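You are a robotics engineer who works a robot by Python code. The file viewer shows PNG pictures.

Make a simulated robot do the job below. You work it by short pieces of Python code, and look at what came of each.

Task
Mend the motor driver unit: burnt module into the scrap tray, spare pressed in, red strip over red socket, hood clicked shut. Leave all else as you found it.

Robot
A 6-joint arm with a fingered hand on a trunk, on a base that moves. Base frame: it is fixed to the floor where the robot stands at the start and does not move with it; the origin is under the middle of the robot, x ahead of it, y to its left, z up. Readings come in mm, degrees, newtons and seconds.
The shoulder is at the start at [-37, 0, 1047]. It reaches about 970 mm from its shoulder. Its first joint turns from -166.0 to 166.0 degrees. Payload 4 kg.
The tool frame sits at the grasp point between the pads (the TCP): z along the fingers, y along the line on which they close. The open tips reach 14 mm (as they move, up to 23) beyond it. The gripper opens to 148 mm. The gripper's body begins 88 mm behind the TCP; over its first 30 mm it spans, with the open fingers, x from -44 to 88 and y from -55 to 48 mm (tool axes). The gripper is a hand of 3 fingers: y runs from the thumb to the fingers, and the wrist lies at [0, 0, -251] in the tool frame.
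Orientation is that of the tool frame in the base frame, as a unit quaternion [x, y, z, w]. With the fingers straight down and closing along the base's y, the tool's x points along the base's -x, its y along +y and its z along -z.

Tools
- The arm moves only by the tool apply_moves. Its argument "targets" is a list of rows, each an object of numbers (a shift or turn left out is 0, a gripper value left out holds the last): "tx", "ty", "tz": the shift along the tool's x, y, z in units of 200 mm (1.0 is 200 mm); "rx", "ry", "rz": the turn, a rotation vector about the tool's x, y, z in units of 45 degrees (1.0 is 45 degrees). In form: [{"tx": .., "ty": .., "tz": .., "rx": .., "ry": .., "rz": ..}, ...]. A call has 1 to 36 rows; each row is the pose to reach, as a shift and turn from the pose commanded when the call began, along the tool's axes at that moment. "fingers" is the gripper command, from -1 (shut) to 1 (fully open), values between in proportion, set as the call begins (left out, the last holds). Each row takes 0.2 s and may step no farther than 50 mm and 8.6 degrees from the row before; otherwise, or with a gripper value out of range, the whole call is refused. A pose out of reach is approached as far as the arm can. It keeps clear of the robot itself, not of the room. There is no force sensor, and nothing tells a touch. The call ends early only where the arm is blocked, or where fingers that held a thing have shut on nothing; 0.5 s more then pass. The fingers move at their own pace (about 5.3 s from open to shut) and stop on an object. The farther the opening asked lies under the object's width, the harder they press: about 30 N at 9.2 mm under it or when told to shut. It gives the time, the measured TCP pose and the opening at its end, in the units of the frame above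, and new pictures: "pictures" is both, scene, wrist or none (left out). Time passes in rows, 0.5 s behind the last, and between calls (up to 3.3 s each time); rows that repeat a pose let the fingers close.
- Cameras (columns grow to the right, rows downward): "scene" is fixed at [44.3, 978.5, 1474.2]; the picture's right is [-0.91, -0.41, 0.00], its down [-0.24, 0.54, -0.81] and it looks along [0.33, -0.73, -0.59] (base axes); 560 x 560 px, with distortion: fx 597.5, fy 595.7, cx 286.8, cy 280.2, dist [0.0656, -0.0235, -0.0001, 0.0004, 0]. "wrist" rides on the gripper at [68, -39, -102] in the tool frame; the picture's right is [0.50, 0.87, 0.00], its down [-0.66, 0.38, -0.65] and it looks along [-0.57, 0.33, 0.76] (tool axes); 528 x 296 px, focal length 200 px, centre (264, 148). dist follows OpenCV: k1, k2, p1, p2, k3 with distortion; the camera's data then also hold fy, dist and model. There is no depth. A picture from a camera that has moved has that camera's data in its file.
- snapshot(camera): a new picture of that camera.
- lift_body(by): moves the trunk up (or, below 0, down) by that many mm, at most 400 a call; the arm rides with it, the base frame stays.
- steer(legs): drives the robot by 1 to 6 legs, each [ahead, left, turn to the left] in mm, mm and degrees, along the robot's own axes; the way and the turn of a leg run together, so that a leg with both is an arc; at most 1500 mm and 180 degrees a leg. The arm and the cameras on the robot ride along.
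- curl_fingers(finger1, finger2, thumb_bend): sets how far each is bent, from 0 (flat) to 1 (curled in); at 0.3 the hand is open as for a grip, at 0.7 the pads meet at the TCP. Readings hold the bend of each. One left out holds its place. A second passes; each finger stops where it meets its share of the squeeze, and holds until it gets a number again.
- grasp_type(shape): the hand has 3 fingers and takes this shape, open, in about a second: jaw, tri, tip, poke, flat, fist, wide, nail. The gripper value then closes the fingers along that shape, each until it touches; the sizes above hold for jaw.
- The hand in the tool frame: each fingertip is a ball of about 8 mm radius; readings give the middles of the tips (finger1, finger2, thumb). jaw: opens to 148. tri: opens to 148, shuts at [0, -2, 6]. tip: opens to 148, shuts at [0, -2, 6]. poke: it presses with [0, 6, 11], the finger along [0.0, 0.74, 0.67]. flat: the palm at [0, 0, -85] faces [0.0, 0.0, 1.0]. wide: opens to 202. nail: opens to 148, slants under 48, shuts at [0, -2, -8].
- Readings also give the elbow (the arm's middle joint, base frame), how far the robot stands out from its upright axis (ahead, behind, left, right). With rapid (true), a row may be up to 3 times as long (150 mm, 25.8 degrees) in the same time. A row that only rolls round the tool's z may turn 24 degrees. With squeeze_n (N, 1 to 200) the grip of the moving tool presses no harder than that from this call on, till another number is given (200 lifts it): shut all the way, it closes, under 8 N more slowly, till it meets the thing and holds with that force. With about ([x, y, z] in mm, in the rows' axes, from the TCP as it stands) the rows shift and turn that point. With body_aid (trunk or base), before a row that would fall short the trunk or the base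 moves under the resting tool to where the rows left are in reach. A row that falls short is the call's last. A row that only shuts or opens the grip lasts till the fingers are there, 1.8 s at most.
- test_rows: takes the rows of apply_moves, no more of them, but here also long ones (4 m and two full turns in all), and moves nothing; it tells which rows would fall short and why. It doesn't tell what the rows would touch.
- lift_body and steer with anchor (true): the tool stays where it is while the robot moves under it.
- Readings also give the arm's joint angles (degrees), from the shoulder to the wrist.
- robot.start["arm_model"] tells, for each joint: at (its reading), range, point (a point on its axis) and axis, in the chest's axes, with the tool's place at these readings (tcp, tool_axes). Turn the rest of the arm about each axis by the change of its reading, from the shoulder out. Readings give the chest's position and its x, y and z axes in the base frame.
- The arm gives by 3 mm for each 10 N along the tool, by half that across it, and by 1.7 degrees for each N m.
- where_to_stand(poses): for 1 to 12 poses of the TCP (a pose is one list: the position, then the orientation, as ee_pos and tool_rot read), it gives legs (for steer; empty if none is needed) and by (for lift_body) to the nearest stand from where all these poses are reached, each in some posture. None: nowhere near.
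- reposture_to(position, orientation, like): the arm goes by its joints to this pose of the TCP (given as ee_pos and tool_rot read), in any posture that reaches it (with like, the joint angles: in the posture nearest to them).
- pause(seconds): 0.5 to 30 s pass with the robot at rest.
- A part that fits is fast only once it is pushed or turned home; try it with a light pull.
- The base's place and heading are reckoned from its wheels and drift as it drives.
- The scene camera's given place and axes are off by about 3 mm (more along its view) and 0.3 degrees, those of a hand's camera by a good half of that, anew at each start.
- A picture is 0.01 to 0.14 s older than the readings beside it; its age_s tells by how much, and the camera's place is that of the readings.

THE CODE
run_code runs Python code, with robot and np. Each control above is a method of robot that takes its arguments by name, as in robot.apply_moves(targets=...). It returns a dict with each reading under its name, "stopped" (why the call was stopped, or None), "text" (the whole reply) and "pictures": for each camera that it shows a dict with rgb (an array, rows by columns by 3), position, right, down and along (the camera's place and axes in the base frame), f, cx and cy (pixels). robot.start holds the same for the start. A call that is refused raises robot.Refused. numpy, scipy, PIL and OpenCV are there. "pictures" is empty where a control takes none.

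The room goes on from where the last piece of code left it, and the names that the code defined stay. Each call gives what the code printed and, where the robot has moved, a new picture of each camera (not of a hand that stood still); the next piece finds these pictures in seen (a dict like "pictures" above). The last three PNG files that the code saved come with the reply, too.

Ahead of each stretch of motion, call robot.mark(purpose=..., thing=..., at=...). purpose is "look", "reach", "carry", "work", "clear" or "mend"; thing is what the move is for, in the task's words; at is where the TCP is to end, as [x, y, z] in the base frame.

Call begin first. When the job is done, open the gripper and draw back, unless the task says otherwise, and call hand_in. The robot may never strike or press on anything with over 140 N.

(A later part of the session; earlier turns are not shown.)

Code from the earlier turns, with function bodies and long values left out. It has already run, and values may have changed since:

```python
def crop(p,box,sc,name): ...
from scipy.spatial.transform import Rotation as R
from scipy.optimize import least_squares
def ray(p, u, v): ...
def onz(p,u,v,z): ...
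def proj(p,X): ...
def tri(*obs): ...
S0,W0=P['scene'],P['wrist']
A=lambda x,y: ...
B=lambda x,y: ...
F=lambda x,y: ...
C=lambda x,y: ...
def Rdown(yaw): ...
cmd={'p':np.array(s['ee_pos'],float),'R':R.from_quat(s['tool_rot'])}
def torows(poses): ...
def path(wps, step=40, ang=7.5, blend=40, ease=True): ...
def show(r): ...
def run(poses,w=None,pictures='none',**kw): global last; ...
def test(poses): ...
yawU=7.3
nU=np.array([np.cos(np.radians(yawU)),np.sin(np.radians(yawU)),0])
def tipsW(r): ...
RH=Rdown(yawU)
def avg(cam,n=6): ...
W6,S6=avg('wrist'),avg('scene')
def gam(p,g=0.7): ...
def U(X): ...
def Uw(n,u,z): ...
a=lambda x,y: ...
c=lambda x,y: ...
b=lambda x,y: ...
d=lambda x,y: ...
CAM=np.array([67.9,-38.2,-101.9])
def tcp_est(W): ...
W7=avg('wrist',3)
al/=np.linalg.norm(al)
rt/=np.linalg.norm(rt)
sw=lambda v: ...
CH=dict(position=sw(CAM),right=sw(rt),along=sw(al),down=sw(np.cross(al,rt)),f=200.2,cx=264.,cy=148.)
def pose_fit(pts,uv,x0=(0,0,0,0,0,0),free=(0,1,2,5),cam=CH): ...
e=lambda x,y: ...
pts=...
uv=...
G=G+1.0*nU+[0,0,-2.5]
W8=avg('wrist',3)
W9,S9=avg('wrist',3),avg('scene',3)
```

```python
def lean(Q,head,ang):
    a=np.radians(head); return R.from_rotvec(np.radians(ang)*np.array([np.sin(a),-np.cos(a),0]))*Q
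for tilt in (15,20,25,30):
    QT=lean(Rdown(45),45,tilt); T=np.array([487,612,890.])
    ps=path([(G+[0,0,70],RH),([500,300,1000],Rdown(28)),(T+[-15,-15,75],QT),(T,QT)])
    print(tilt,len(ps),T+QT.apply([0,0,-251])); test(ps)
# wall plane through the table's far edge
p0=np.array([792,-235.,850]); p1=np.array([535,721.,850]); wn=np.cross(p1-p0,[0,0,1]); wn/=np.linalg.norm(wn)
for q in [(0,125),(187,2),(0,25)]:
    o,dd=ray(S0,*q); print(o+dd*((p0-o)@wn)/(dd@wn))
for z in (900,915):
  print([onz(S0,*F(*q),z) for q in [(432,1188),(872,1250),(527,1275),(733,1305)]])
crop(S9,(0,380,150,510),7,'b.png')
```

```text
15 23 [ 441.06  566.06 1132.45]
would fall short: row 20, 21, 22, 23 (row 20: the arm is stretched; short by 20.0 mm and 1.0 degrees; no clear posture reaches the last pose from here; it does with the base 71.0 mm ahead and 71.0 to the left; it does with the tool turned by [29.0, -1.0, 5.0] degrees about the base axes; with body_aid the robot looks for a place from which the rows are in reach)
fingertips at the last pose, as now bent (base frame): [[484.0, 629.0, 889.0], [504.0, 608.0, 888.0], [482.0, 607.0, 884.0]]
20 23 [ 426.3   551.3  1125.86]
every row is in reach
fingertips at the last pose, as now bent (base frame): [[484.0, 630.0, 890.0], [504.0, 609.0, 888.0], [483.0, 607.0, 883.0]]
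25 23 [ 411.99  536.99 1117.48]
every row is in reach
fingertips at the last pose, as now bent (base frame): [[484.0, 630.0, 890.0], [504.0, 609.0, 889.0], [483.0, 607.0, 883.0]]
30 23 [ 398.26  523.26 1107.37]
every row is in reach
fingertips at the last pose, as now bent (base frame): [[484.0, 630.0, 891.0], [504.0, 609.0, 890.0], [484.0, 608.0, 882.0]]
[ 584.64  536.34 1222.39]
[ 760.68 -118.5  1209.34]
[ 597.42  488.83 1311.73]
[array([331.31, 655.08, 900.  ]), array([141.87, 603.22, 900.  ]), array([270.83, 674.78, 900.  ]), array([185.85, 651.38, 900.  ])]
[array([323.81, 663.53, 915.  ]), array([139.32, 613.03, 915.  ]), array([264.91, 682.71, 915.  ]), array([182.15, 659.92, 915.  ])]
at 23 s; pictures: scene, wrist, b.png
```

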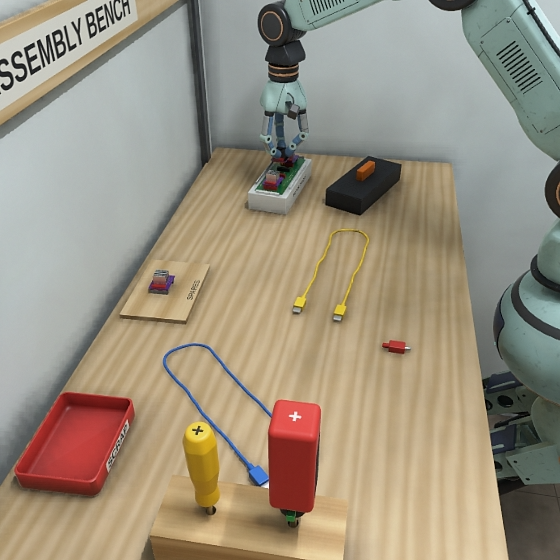

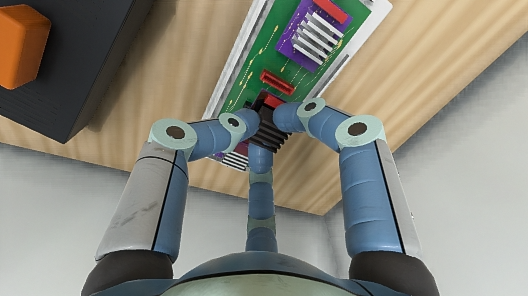

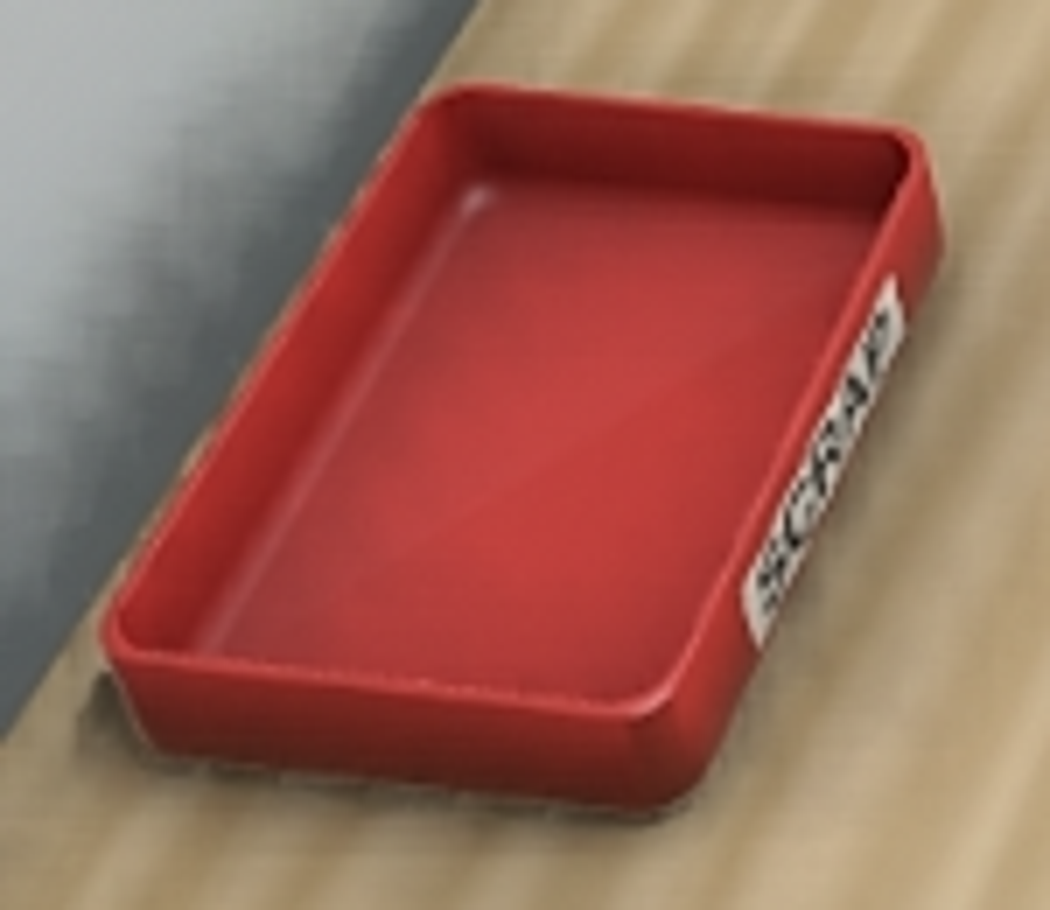

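```python
QT=lean(Rdown(42),45,22); T=np.array([479,612,885.])
robot.mark(purpose='carry',thing='burnt module',at=T.tolist())
ps=path([(G+[0,0,80],RH),([505,300,1000],Rdown(27)),(T+[-12,-12,85],QT),(T+[0,0,12],QT)],step=40,blend=35)
r=run(ps)
W10,S10=avg('wrist',2),avg('scene',2); crop(S10,(0,330,180,510),6,'b.png')
```

```text
t 28.4 stopped None pos [479.1, 611.1, 897.7] err [ 0.1 -0.9  0.7] roterr [ 0.1  -0.    0.05] w 16.6
  tips [[15.6, 6.5, 3.9], [-14.1, 5.6, 4.0], [0.0, -11.7, 4.9]] bend [0.66, 0.67, 0.67] joints [-51.8, 61.2, 0.0, 32.2, -11.4, 58.4, 12.0]
at 28 s; pictures: scene, wrist, b.png
```

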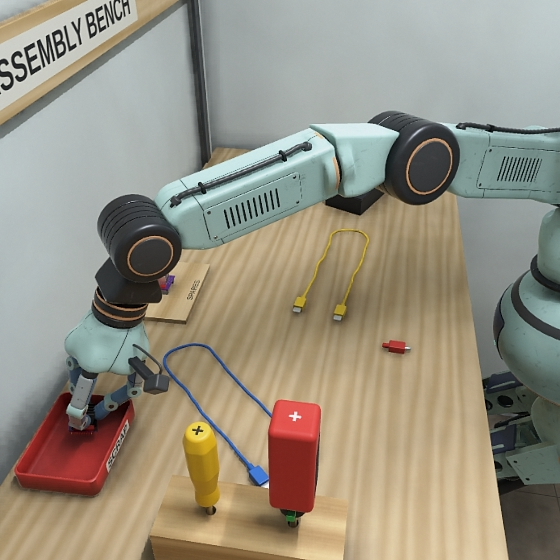

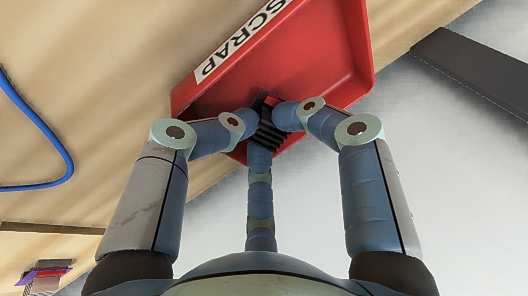

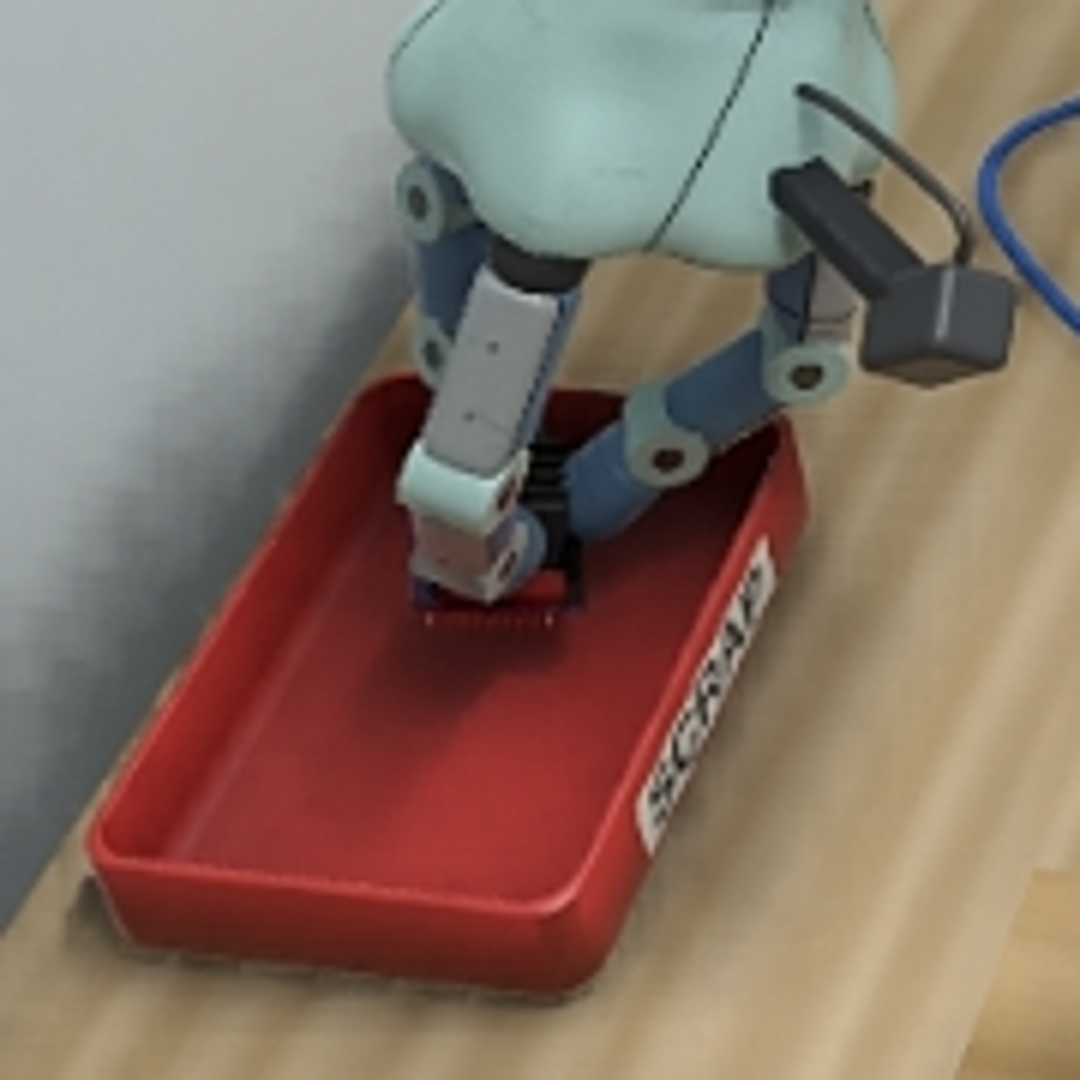

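```python
b=lambda x,y:(x/6,330+y/6)
print('corner far+y',tri((W10,374.5,84),(S10,*b(92,855))))
print('label',tri((W10,197,84),(S10,*b(765,537))))
print('thumb dip',tri((W10,232.5,121.5),(S10,*b(667,458))),'pip',tri((W10,175,132),(S10,*b(807,373))))
print([onz(S10,*b(*q),877) for q in [(790,420),(570,905),(92,855),(385,378)]])
crop(W10,(0,216,120,296),10,'a.png'); crop(S9,(140,260,185,305),22,'b.png')
```

```text
corner far+y (array([510.11, 712.63, 876.16]), [1.49, 1.49])
label (array([447.29, 589.67, 867.51]), [0.36, 0.36])
thumb dip (array([459.01, 600.  , 897.46]), [0.4, 0.4]) pip (array([437.24, 578.19, 911.29]), [0.35, 0.35])
[array([456.6 , 566.48, 877.  ]), array([420.02, 684.48, 877.  ]), array([511.29, 712.24, 877.  ]), array([545.73, 592.51, 877.  ])]
at 28 s; pictures: a.png, b.png
```

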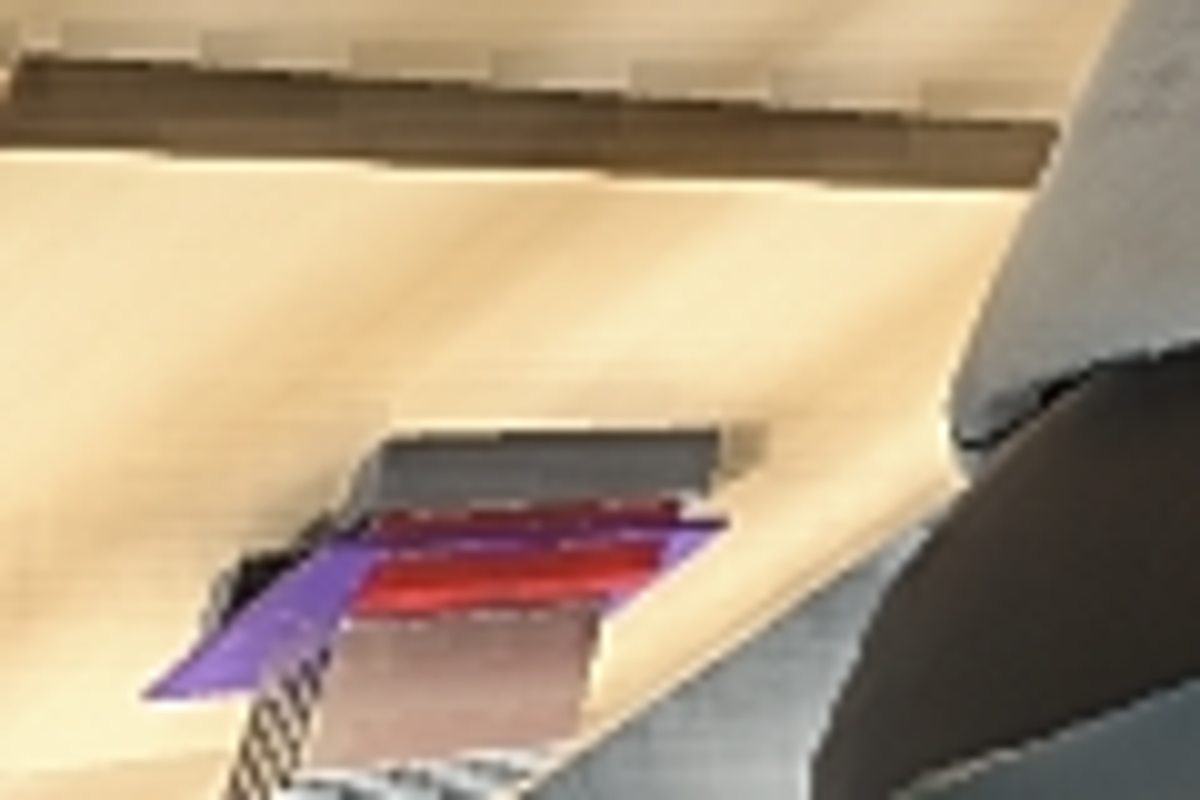

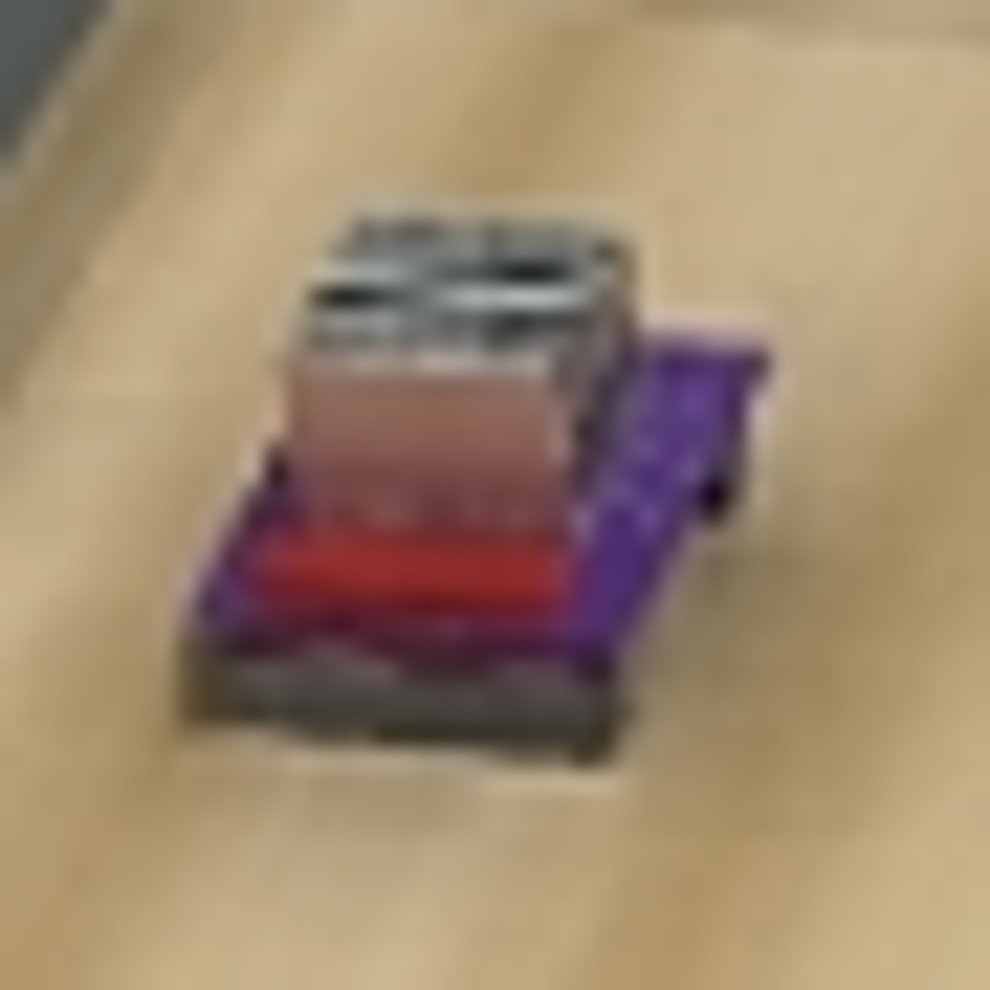

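```python
a=lambda x,y:(x/10,216+y/10); b=lambda x,y:(140+x/22,260+y/22)
obs=[(W10,(-17,-20,-18),a(140,700)),(W10,(17,20,-18),a(728,528)),(W10,(-17,20,-18),a(325,550)),(W10,(11,10,0),a(570,748)),(W10,(-11,10,0),a(300,768)),
     (S9,(-17,-20,-18),b(778,345)),(S9,(17,20,-18),b(180,615)),(S9,(-17,20,-18),b(622,655)),(S9,(11,10,0),b(280,352)),(S9,(-11,10,0),b(562,378)),(S9,(-11,-10,0),b(635,235)),(S9,(11,-10,0),b(355,208))]
def multi_fit(obs,x0,free=(0,1,2,5)):
    x0=np.array(x0,float);free=list(free)
    def f(y):
        x=x0.copy();x[free]=y;Q=R.from_rotvec(np.radians(x[3:]))
        return np.concatenate([proj(c,Q.apply(p)+x[:3])[0]-uv for c,p,uv in obs])
    o=least_squares(f,x0[free]);x=x0.copy();x[free]=o.x;return x,np.sqrt(np.mean(o.fun**2))
sp,er=multi_fit(obs,[580,320,885,0,0,17]);print(sp,er)
T=np.array([486,621,885.])
ps=[(T+[-4,-5,9],QT),(T+[-1,-1.5,4],QT),(T+[0,0,1],QT),(T,QT)]
test(ps+[(T+[-8,-8,40],QT)])
```

```text
[576.95 319.39 886.48   0.     0.    16.38] 0.2966237777277706
every row is in reach
fingertips at the last pose, as now bent (base frame): [[475.0, 630.0, 925.0], [494.0, 608.0, 924.0], [473.0, 608.0, 917.0]]
at 28 s; pictures: scene, wrist
```

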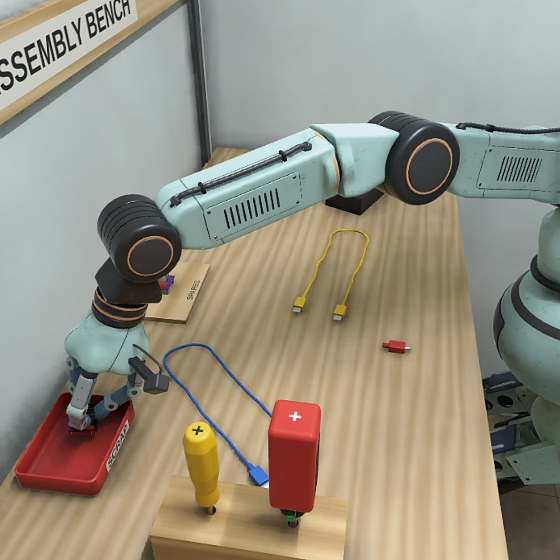

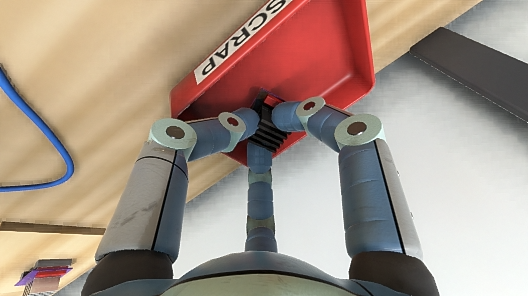

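```python
r=run(ps)
robot.mark(purpose='clear',thing='burnt module',at=(T+[-18,-18,65]).tolist())
r=run([(T,QT)],w=36,pictures='both')
crop(r['pictures']['scene'],(0,330,180,510),6,'b.png')
yawS=16.4; RS=Rdown(yawS); nS=RS.apply([0,1,0]); uS=RS.apply([1,0,0])
SG=sp[:3]-4.5*nS+[0,0,3]
robot.mark(purpose='reach',thing='spare module',at=SG.tolist())
r=run(path([(T+[-22,-22,80],QT),(SG+[0,0,65]-20*nS,RS),(SG+[0,0,22],RS)],step=36,blend=30))
W11,S11=avg('wrist',3),avg('scene',3); crop(W11,(220,50,320,150),11,'a.png')
```

```text
t 29.4 stopped None pos [486.4, 623.5, 886.5] err [0.4 2.5 1.5] roterr [ 0.1  -0.    0.05] w 16.6
  tips [[15.6, 6.5, 3.9], [-14.1, 5.6, 4.0], [0.0, -11.7, 4.9]] bend [0.66, 0.67, 0.67] joints [-51.7, 68.8, 0.0, 18.7, -10.8, 64.1, 10.5]
t 30.7 stopped None pos [487.5, 622.0, 886.0] err [1.5 1.  1. ] roterr [ 0.1  -0.    0.05] w 36.6
  tips [[22.8, 13.1, 5.6], [-22.9, 11.6, 6.1], [0.2, -25.1, 6.2]] bend [0.6, 0.6, 0.6] joints [-51.7, 69.9, 0.0, 16.6, -10.7, 65.2, 10.3]
t 34.0 stopped None pos [574.0, 317.1, 912.9] err [ 1.37 -1.02  1.42] roterr [-0.05  0.32 -0.14] w 36.6
  tips [[21.9, 12.8, 5.0], [-22.9, 11.6, 6.1], [0.2, -25.1, 6.2]] bend [0.6, 0.6, 0.6] joints [-28.7, 51.0, 0.0, 42.2, -5.0, 77.9, 13.2]
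at 34 s; pictures: scene, wrist, b.png, a.png
```

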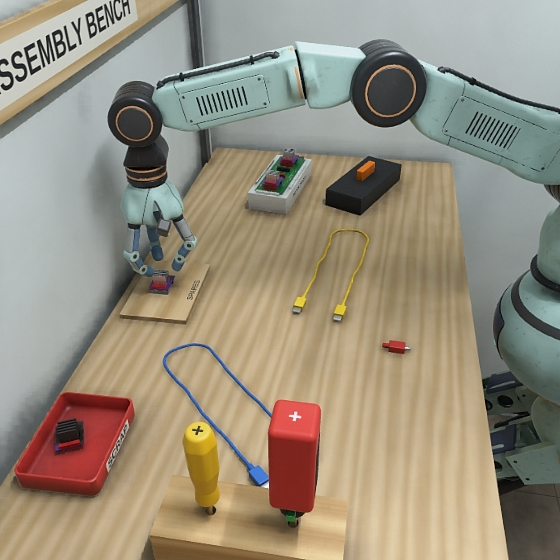

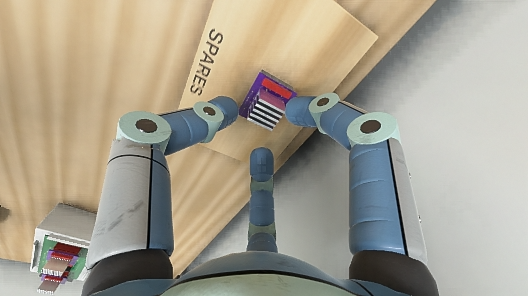

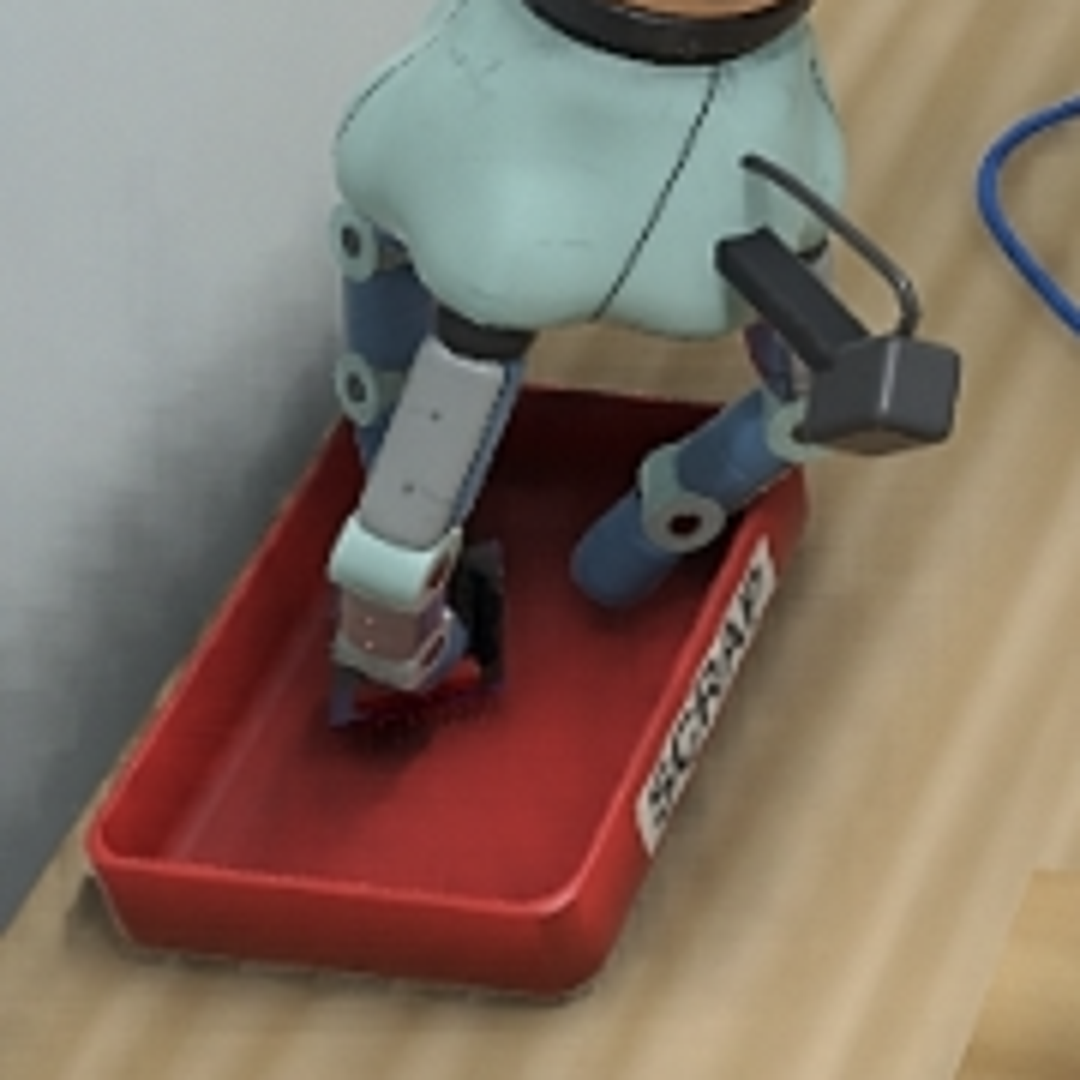

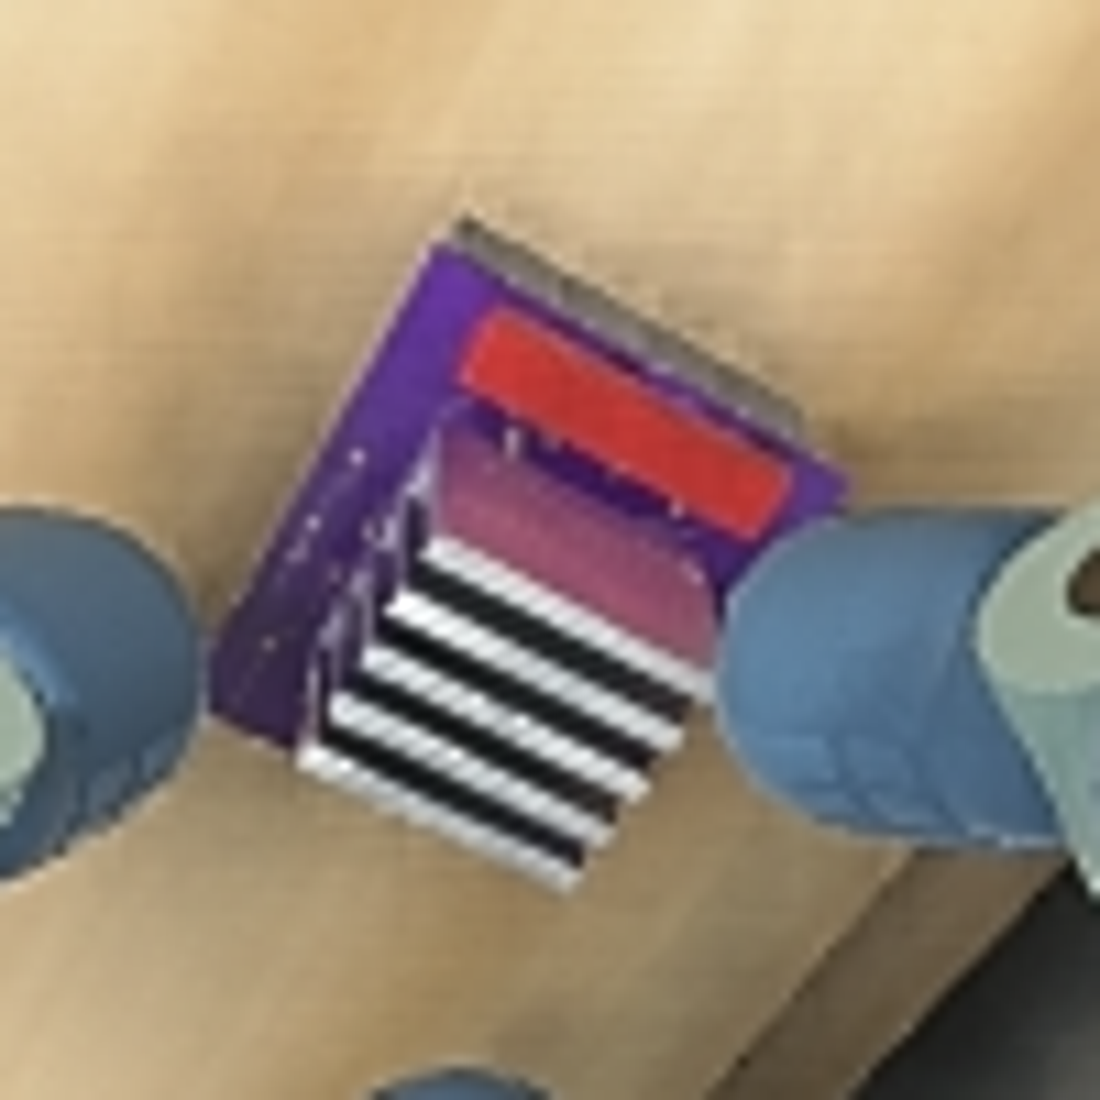

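```python
e=lambda x,y:(220+x/11,50+y/11)
pts=[(-11,10,0),(11,-10,0),(-11,-10,0),(-17,20,-18),(17,20,-18),(-17,-20,-18),(11,3.5,0)]
uv=[e(435,533),e(570,898),e(295,768),e(437,247),e(855,483),e(188,708),e(677,752)]
print(pose_fit(pts,uv))
obs2=obs+[(W11,p,q) for p,q in zip(pts,uv)]
print(multi_fit(obs2,sp))
# burnt one in hand, seated (W8) and lifted (W9)
e=lambda x,y:(204+x/9,80+y/9)
pts8=[(-11,10,0),(11,-10,0),(-11,-10,0),(-17,20,-18),(11,8,0),(-11,-68,0),(11,-68,0),(-11,-48,0),(17,38,-18),(-17,-78,-18)]
uv8=[e(527,357),e(645,658),e(396,553),e(525,72),e(780,497),e(108,975),e(323,1052),e(185,857),e(1057,92),e(45,882)]
print(pose_fit(pts8,uv8),pose_fit(pts8[:5],uv8[:5]))
# W6 for comparison
a=lambda x,y:(230+x/14,60+y/14)
print(pose_fit([(-11,10,0),(11,10,0),(11,-10,0),(-11,-10,0),(-17,-20,-18),(17,20,-18),(-17,20,-18)],[a(385,542),a(738,718),a(552,982),a(222,822),a(72,745),a(915,475),a(392,190)]),U(W6['cmd'][0]))
print(tcp_est(W11),cmd['p'])
```

```text
(array([  2.74,  -0.09, -26.33,   0.  ,   0.  ,   0.71]), np.float64(0.23270005869515503))
(array([576.92, 318.27, 885.75,   0.  ,   0.  ,  16.5 ]), np.float64(0.5484320544180411))
(array([ 4.76,  0.14, -1.21,  0.  ,  0.  ,  0.22]), np.float64(0.48731356926139147)) (array([ 5.21, -0.15, -2.14,  0.  ,  0.  ,  0.5 ]), np.float64(0.2716159455327653))
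(array([  2.53,  -3.09, -31.47,   0.  ,   0.  ,   0.15]), np.float64(0.3606245606801092)) [ -4.  -0. 950.]
[573.31 317.23 912.23] [572.63 318.12 911.48]
at 34 s; pictures: none, as the robot has not moved
```

```python
RS=Rdown(yawS+0.4)
SG=cmd['p']-1.5*nS+[0,0,-23.3]
r=run([(SG+[0,0,z],RS) for z in (17,9,3.5,1,0)])
W12=avg('wrist',3); crop(W12,(204,80,324,200),9,'b.png')
r=run([(SG,RS)]*2,w=0,squeeze_n=25)
W13,S13=avg('wrist',3),avg('scene',3); crop(W13,(204,80,324,200),9,'a.png'); crop(S13,(125,245,205,315),12,'c.png')
```

```text
t 35.2 stopped None pos [571.5, 317.4, 888.6] err [ 0.31 -0.3   0.42] roterr [-0.02  0.16 -0.13] w 36.6
  tips [[21.9, 12.8, 5.0], [-22.9, 11.6, 6.1], [0.2, -25.1, 6.2]] bend [0.6, 0.6, 0.6] joints [-28.6, 51.6, 0.0, 44.8, -5.0, 74.7, 12.8]
t 37.0 stopped None pos [571.4, 317.6, 889.0] err [ 0.21 -0.1   0.82] roterr [ 0.07  0.09 -0.13] w 19.4
  tips [[16.0, 7.7, 3.5], [-13.8, 7.1, 3.6], [-0.3, -8.0, 2.5]] bend [0.65, 0.67, 0.68] joints [-28.6, 51.6, 0.0, 44.8, -5.0, 74.7, 12.8]
at 37 s; pictures: scene, wrist, b.png, a.png, c.png
```

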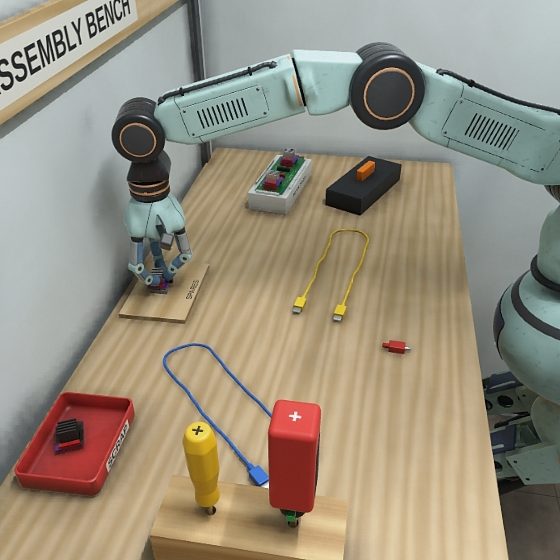

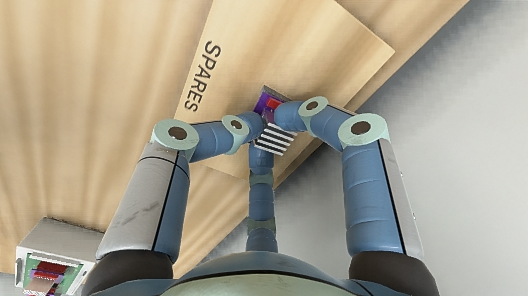

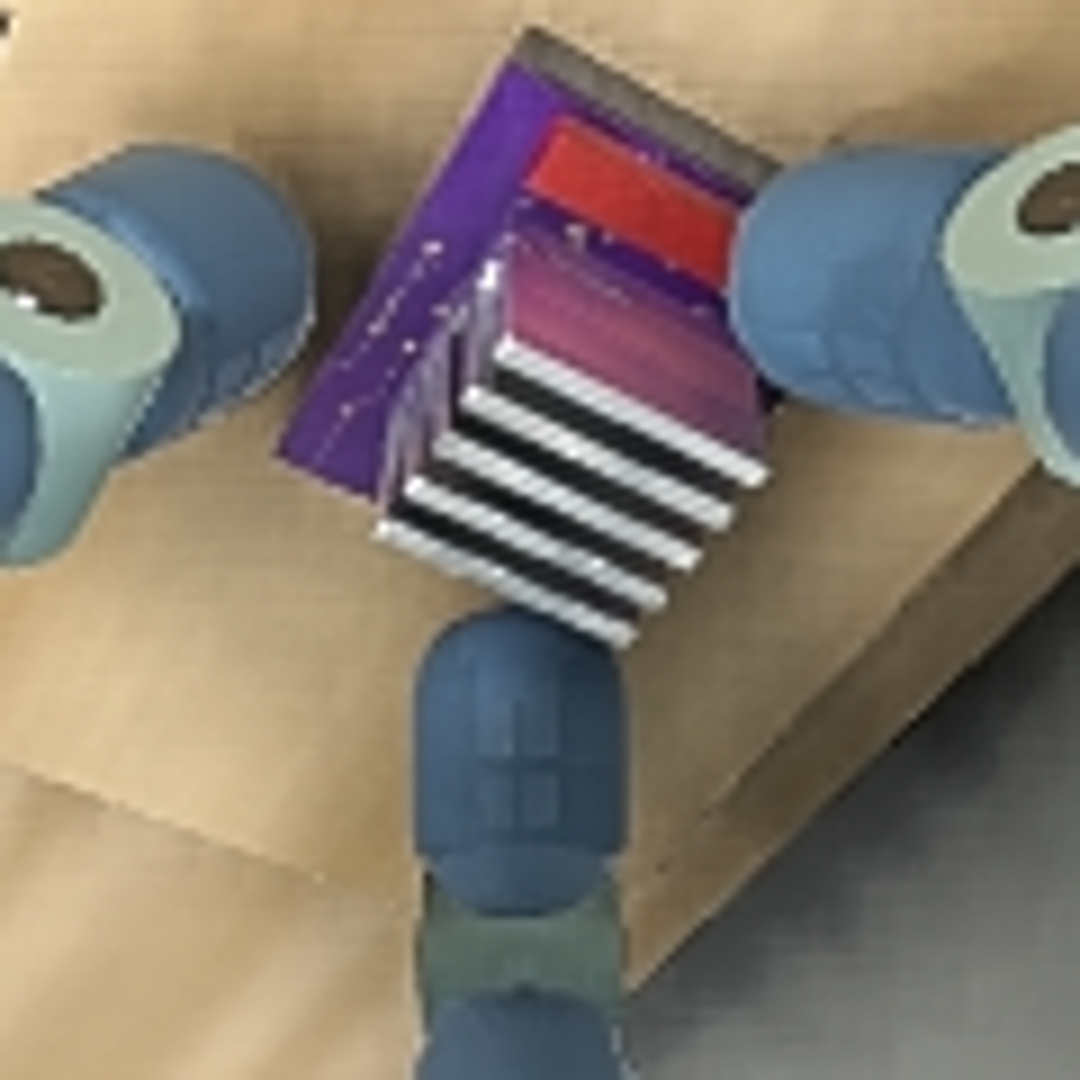

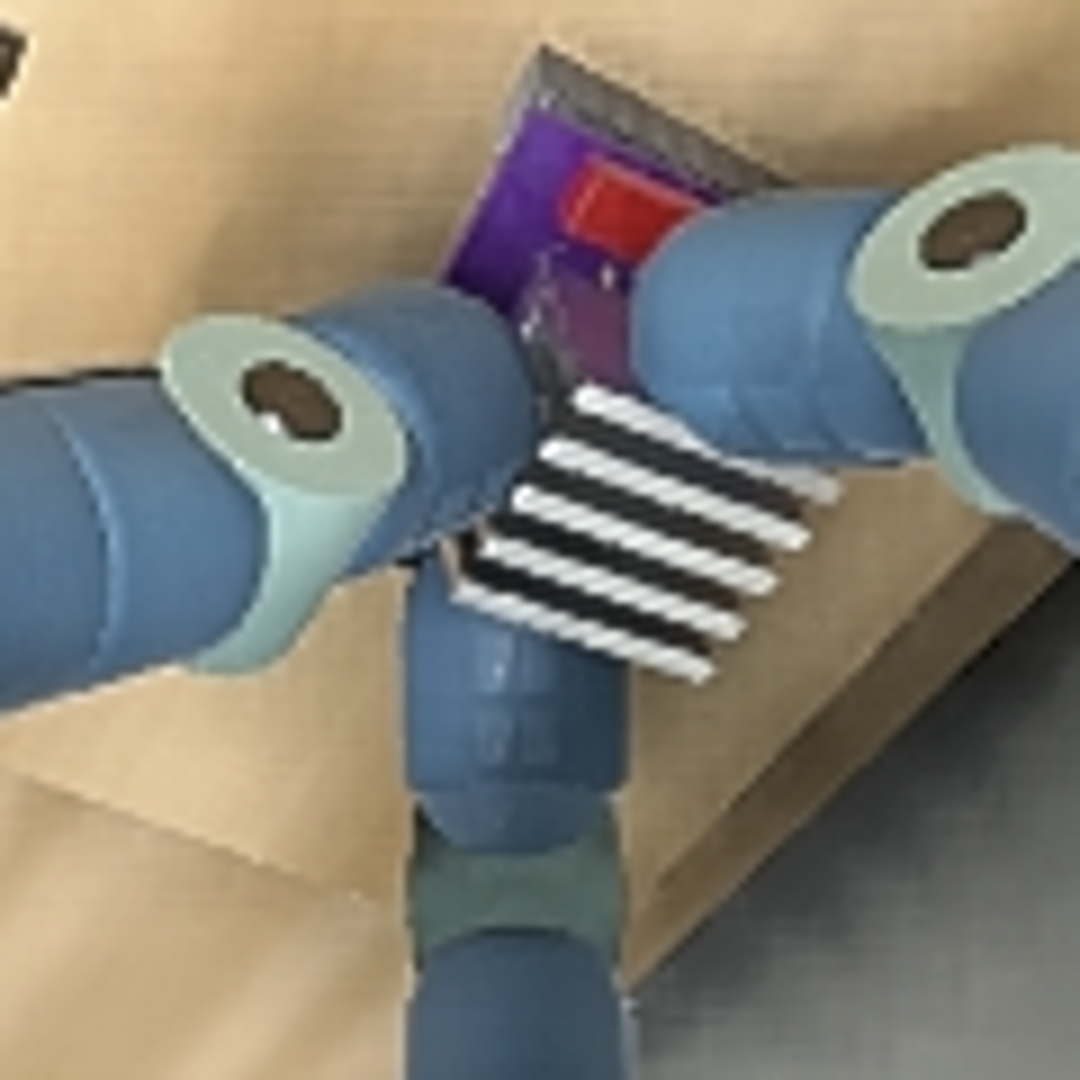

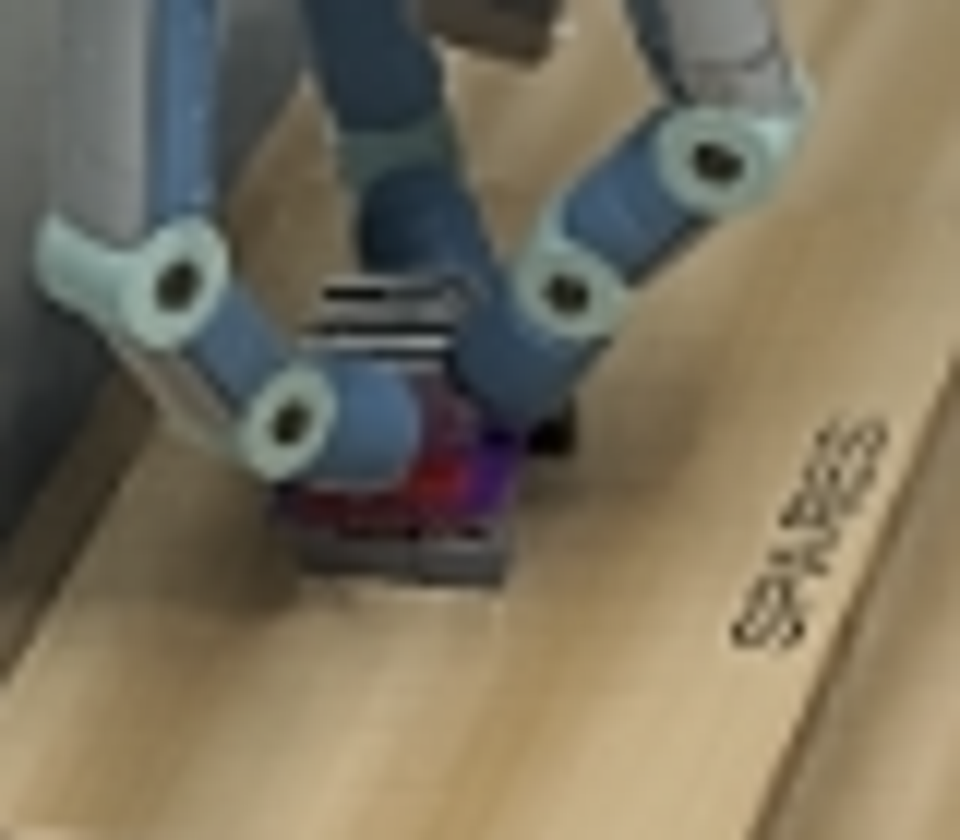

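```python
e=lambda x,y:(204+x/9,80+y/9)
pts12=[(-11,10,0),(11,10,0),(11,-10,0),(-11,-10,0),(-17,20,-18),(-17,-20,-18)]
uv12=[e(505,333),e(772,468),e(626,648),e(372,536),e(510,65),e(272,456)]
x12,er=pose_fit(pts12,uv12);print(x12,er);print(pose_fit(pts12,uv12,free=range(6)))
for q in [(527,183),(563,125)]: print(onz(CH,*e(*q),x12[2]-14)-x12[:3])
pts13=[(-11,10,0),(11,10,0),(11,-10,0),(-11,-10,0),(-17,20,-18)]
uv13=[e(584,382),e(846,485),e(704,686),e(450,598),e(533,113)]
print(pose_fit(pts13,uv13,free=range(6)))
```

```text
[ 3.67 -0.65 -3.34  0.    0.   -0.32] 0.22392980465553008
(array([ 3.6 , -0.62, -3.35, -0.74, -0.88, -0.33]), np.float64(0.15311100109415868))
[-11.96  14.39 -14.  ]
[-11.99  19.58 -14.  ]
(array([ 9.23,  0.93, -0.36, -7.1 ,  6.14,  1.52]), np.float64(0.1609794286828858))
at 37 s; pictures: none, as the robot has not moved
```

```python
robot.mark(purpose='carry',thing='spare module',at=(G+[0,0,5]).tolist())
r=run([(SG+[0,0,z],RS) for z in (2,5,9,14,20)])
W14,S14=avg('wrist',3),avg('scene',3); crop(W14,(204,60,324,180),9,'a.png'); crop(S14,(125,235,205,315),12,'c.png')
```

```text
t 38.3 stopped None pos [572.4, 318.9, 909.5] err [1.21 1.2  1.32] roterr [ 0.07  0.09 -0.13] w 19.0
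  tips [[16.0, 7.7, 3.5], [-13.8, 7.1, 3.6], [-0.3, -8.0, 2.5]] bend [0.65, 0.67, 0.68] joints [-28.8, 50.8, 0.0, 43.2, -5.0, 77.0, 12.8]
at 38 s; pictures: scene, wrist, a.png, c.png
```

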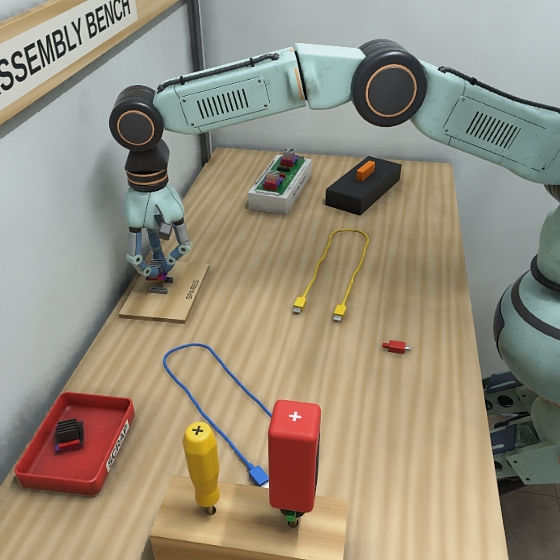

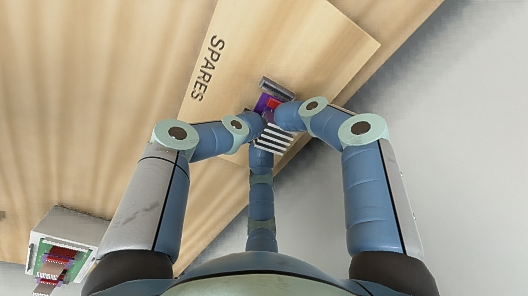

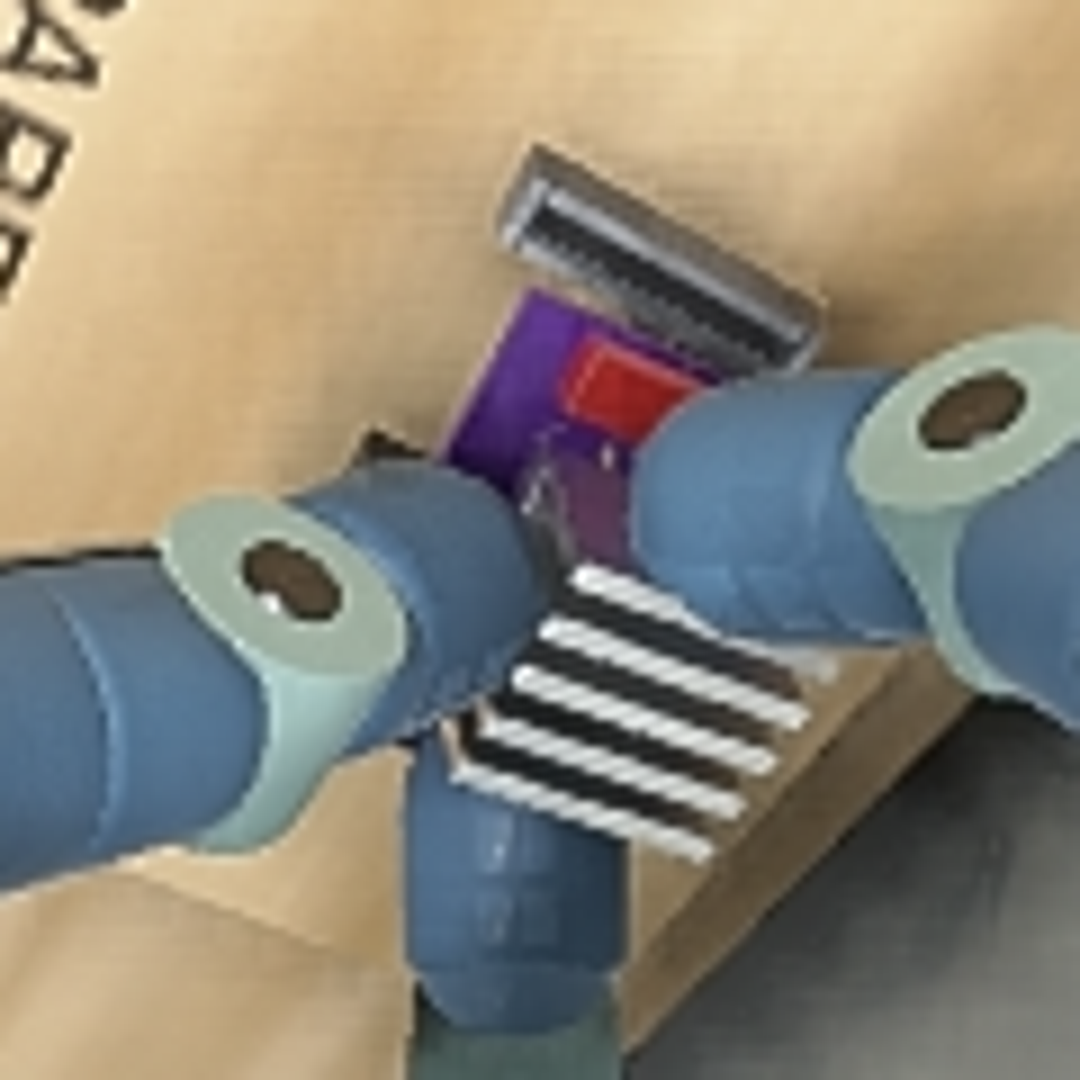

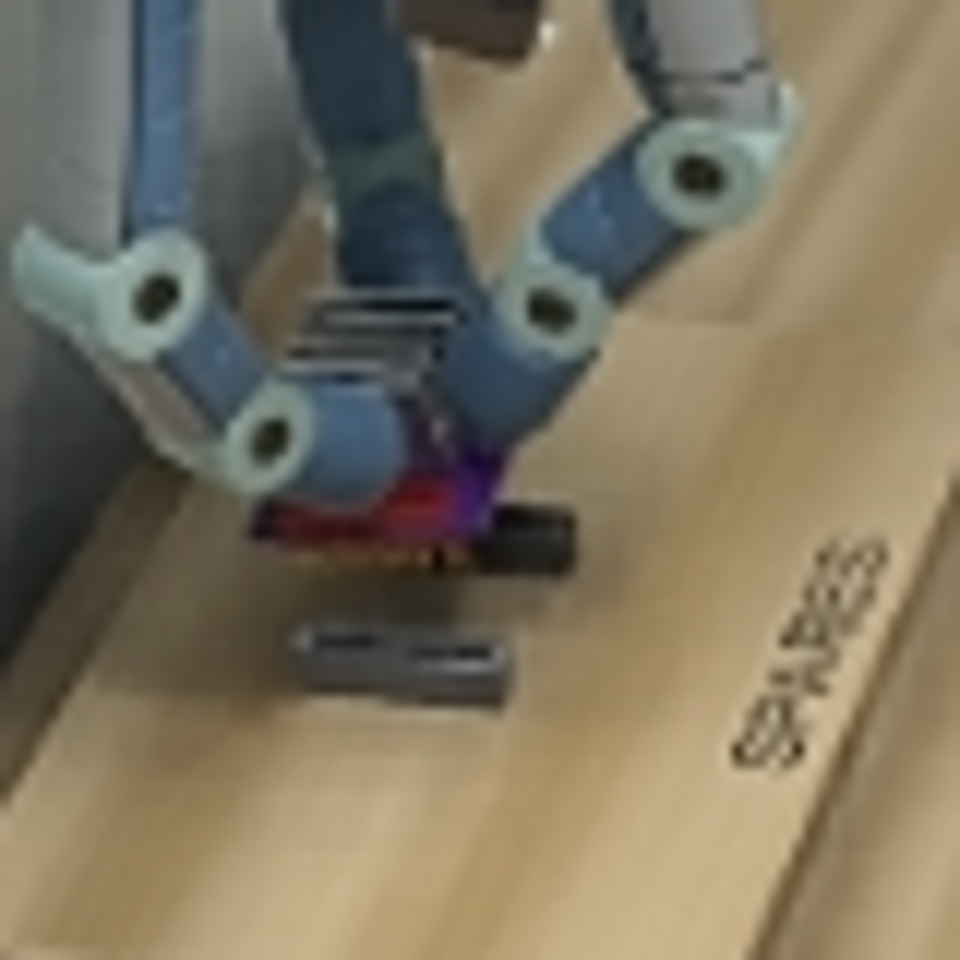

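```python
SW=R.from_matrix(np.array([[0,1,0],[1,0,0],[0,0,-1.]]))
def hand_for(xm,pm,Rm):
    Rh=Rm*R.from_rotvec(np.radians(xm[3:])).inv()
    return pm-Rh.apply(xm[:3]),Rh*SW
xm=np.array([9.2,0.9,-0.4,-6.6,6.6,1.7])
RU=R.from_euler('z',yawU+0.2,degrees=True)
ph,Qh=hand_for(xm,Uw(-0.2,-1.0,920.5+17),RU)
print(ph,Qh.apply([0,0,1]))
ps=path([(SG+[0,0,75]-15*nS,RS),(ph+[0,25,55],Qh),(ph+[0,0,35],Qh),(ph,Qh)],step=34,blend=30)
test(ps)
r=run(ps)
W15,S15=avg('wrist',4),avg('scene',4); crop(W15,(204,60,324,180),9,'a.png'); crop(S15,(235,125,325,220),10,'c.png')
```

```text
[ 537.28 -100.42  936.75] [ 0.1   0.13 -0.99]
every row is in reach
fingertips at the last pose, as now bent (base frame): [[544.0, -83.0, 936.0], [546.0, -113.0, 933.0], [530.0, -100.0, 933.0]]
t 42.1 stopped None pos [536.0, -101.4, 937.3] err [-1.28 -0.98  0.55] roterr [-0.29  0.23 -0.19] w 18.7
  tips [[16.0, 7.7, 3.5], [-13.8, 7.1, 3.6], [-0.3, -8.0, 2.5]] bend [0.65, 0.67, 0.68] joints [14.3, 25.6, 0.0, 85.2, 12.9, 56.0, -26.5]
at 42 s; pictures: scene, wrist, a.png, c.png
```

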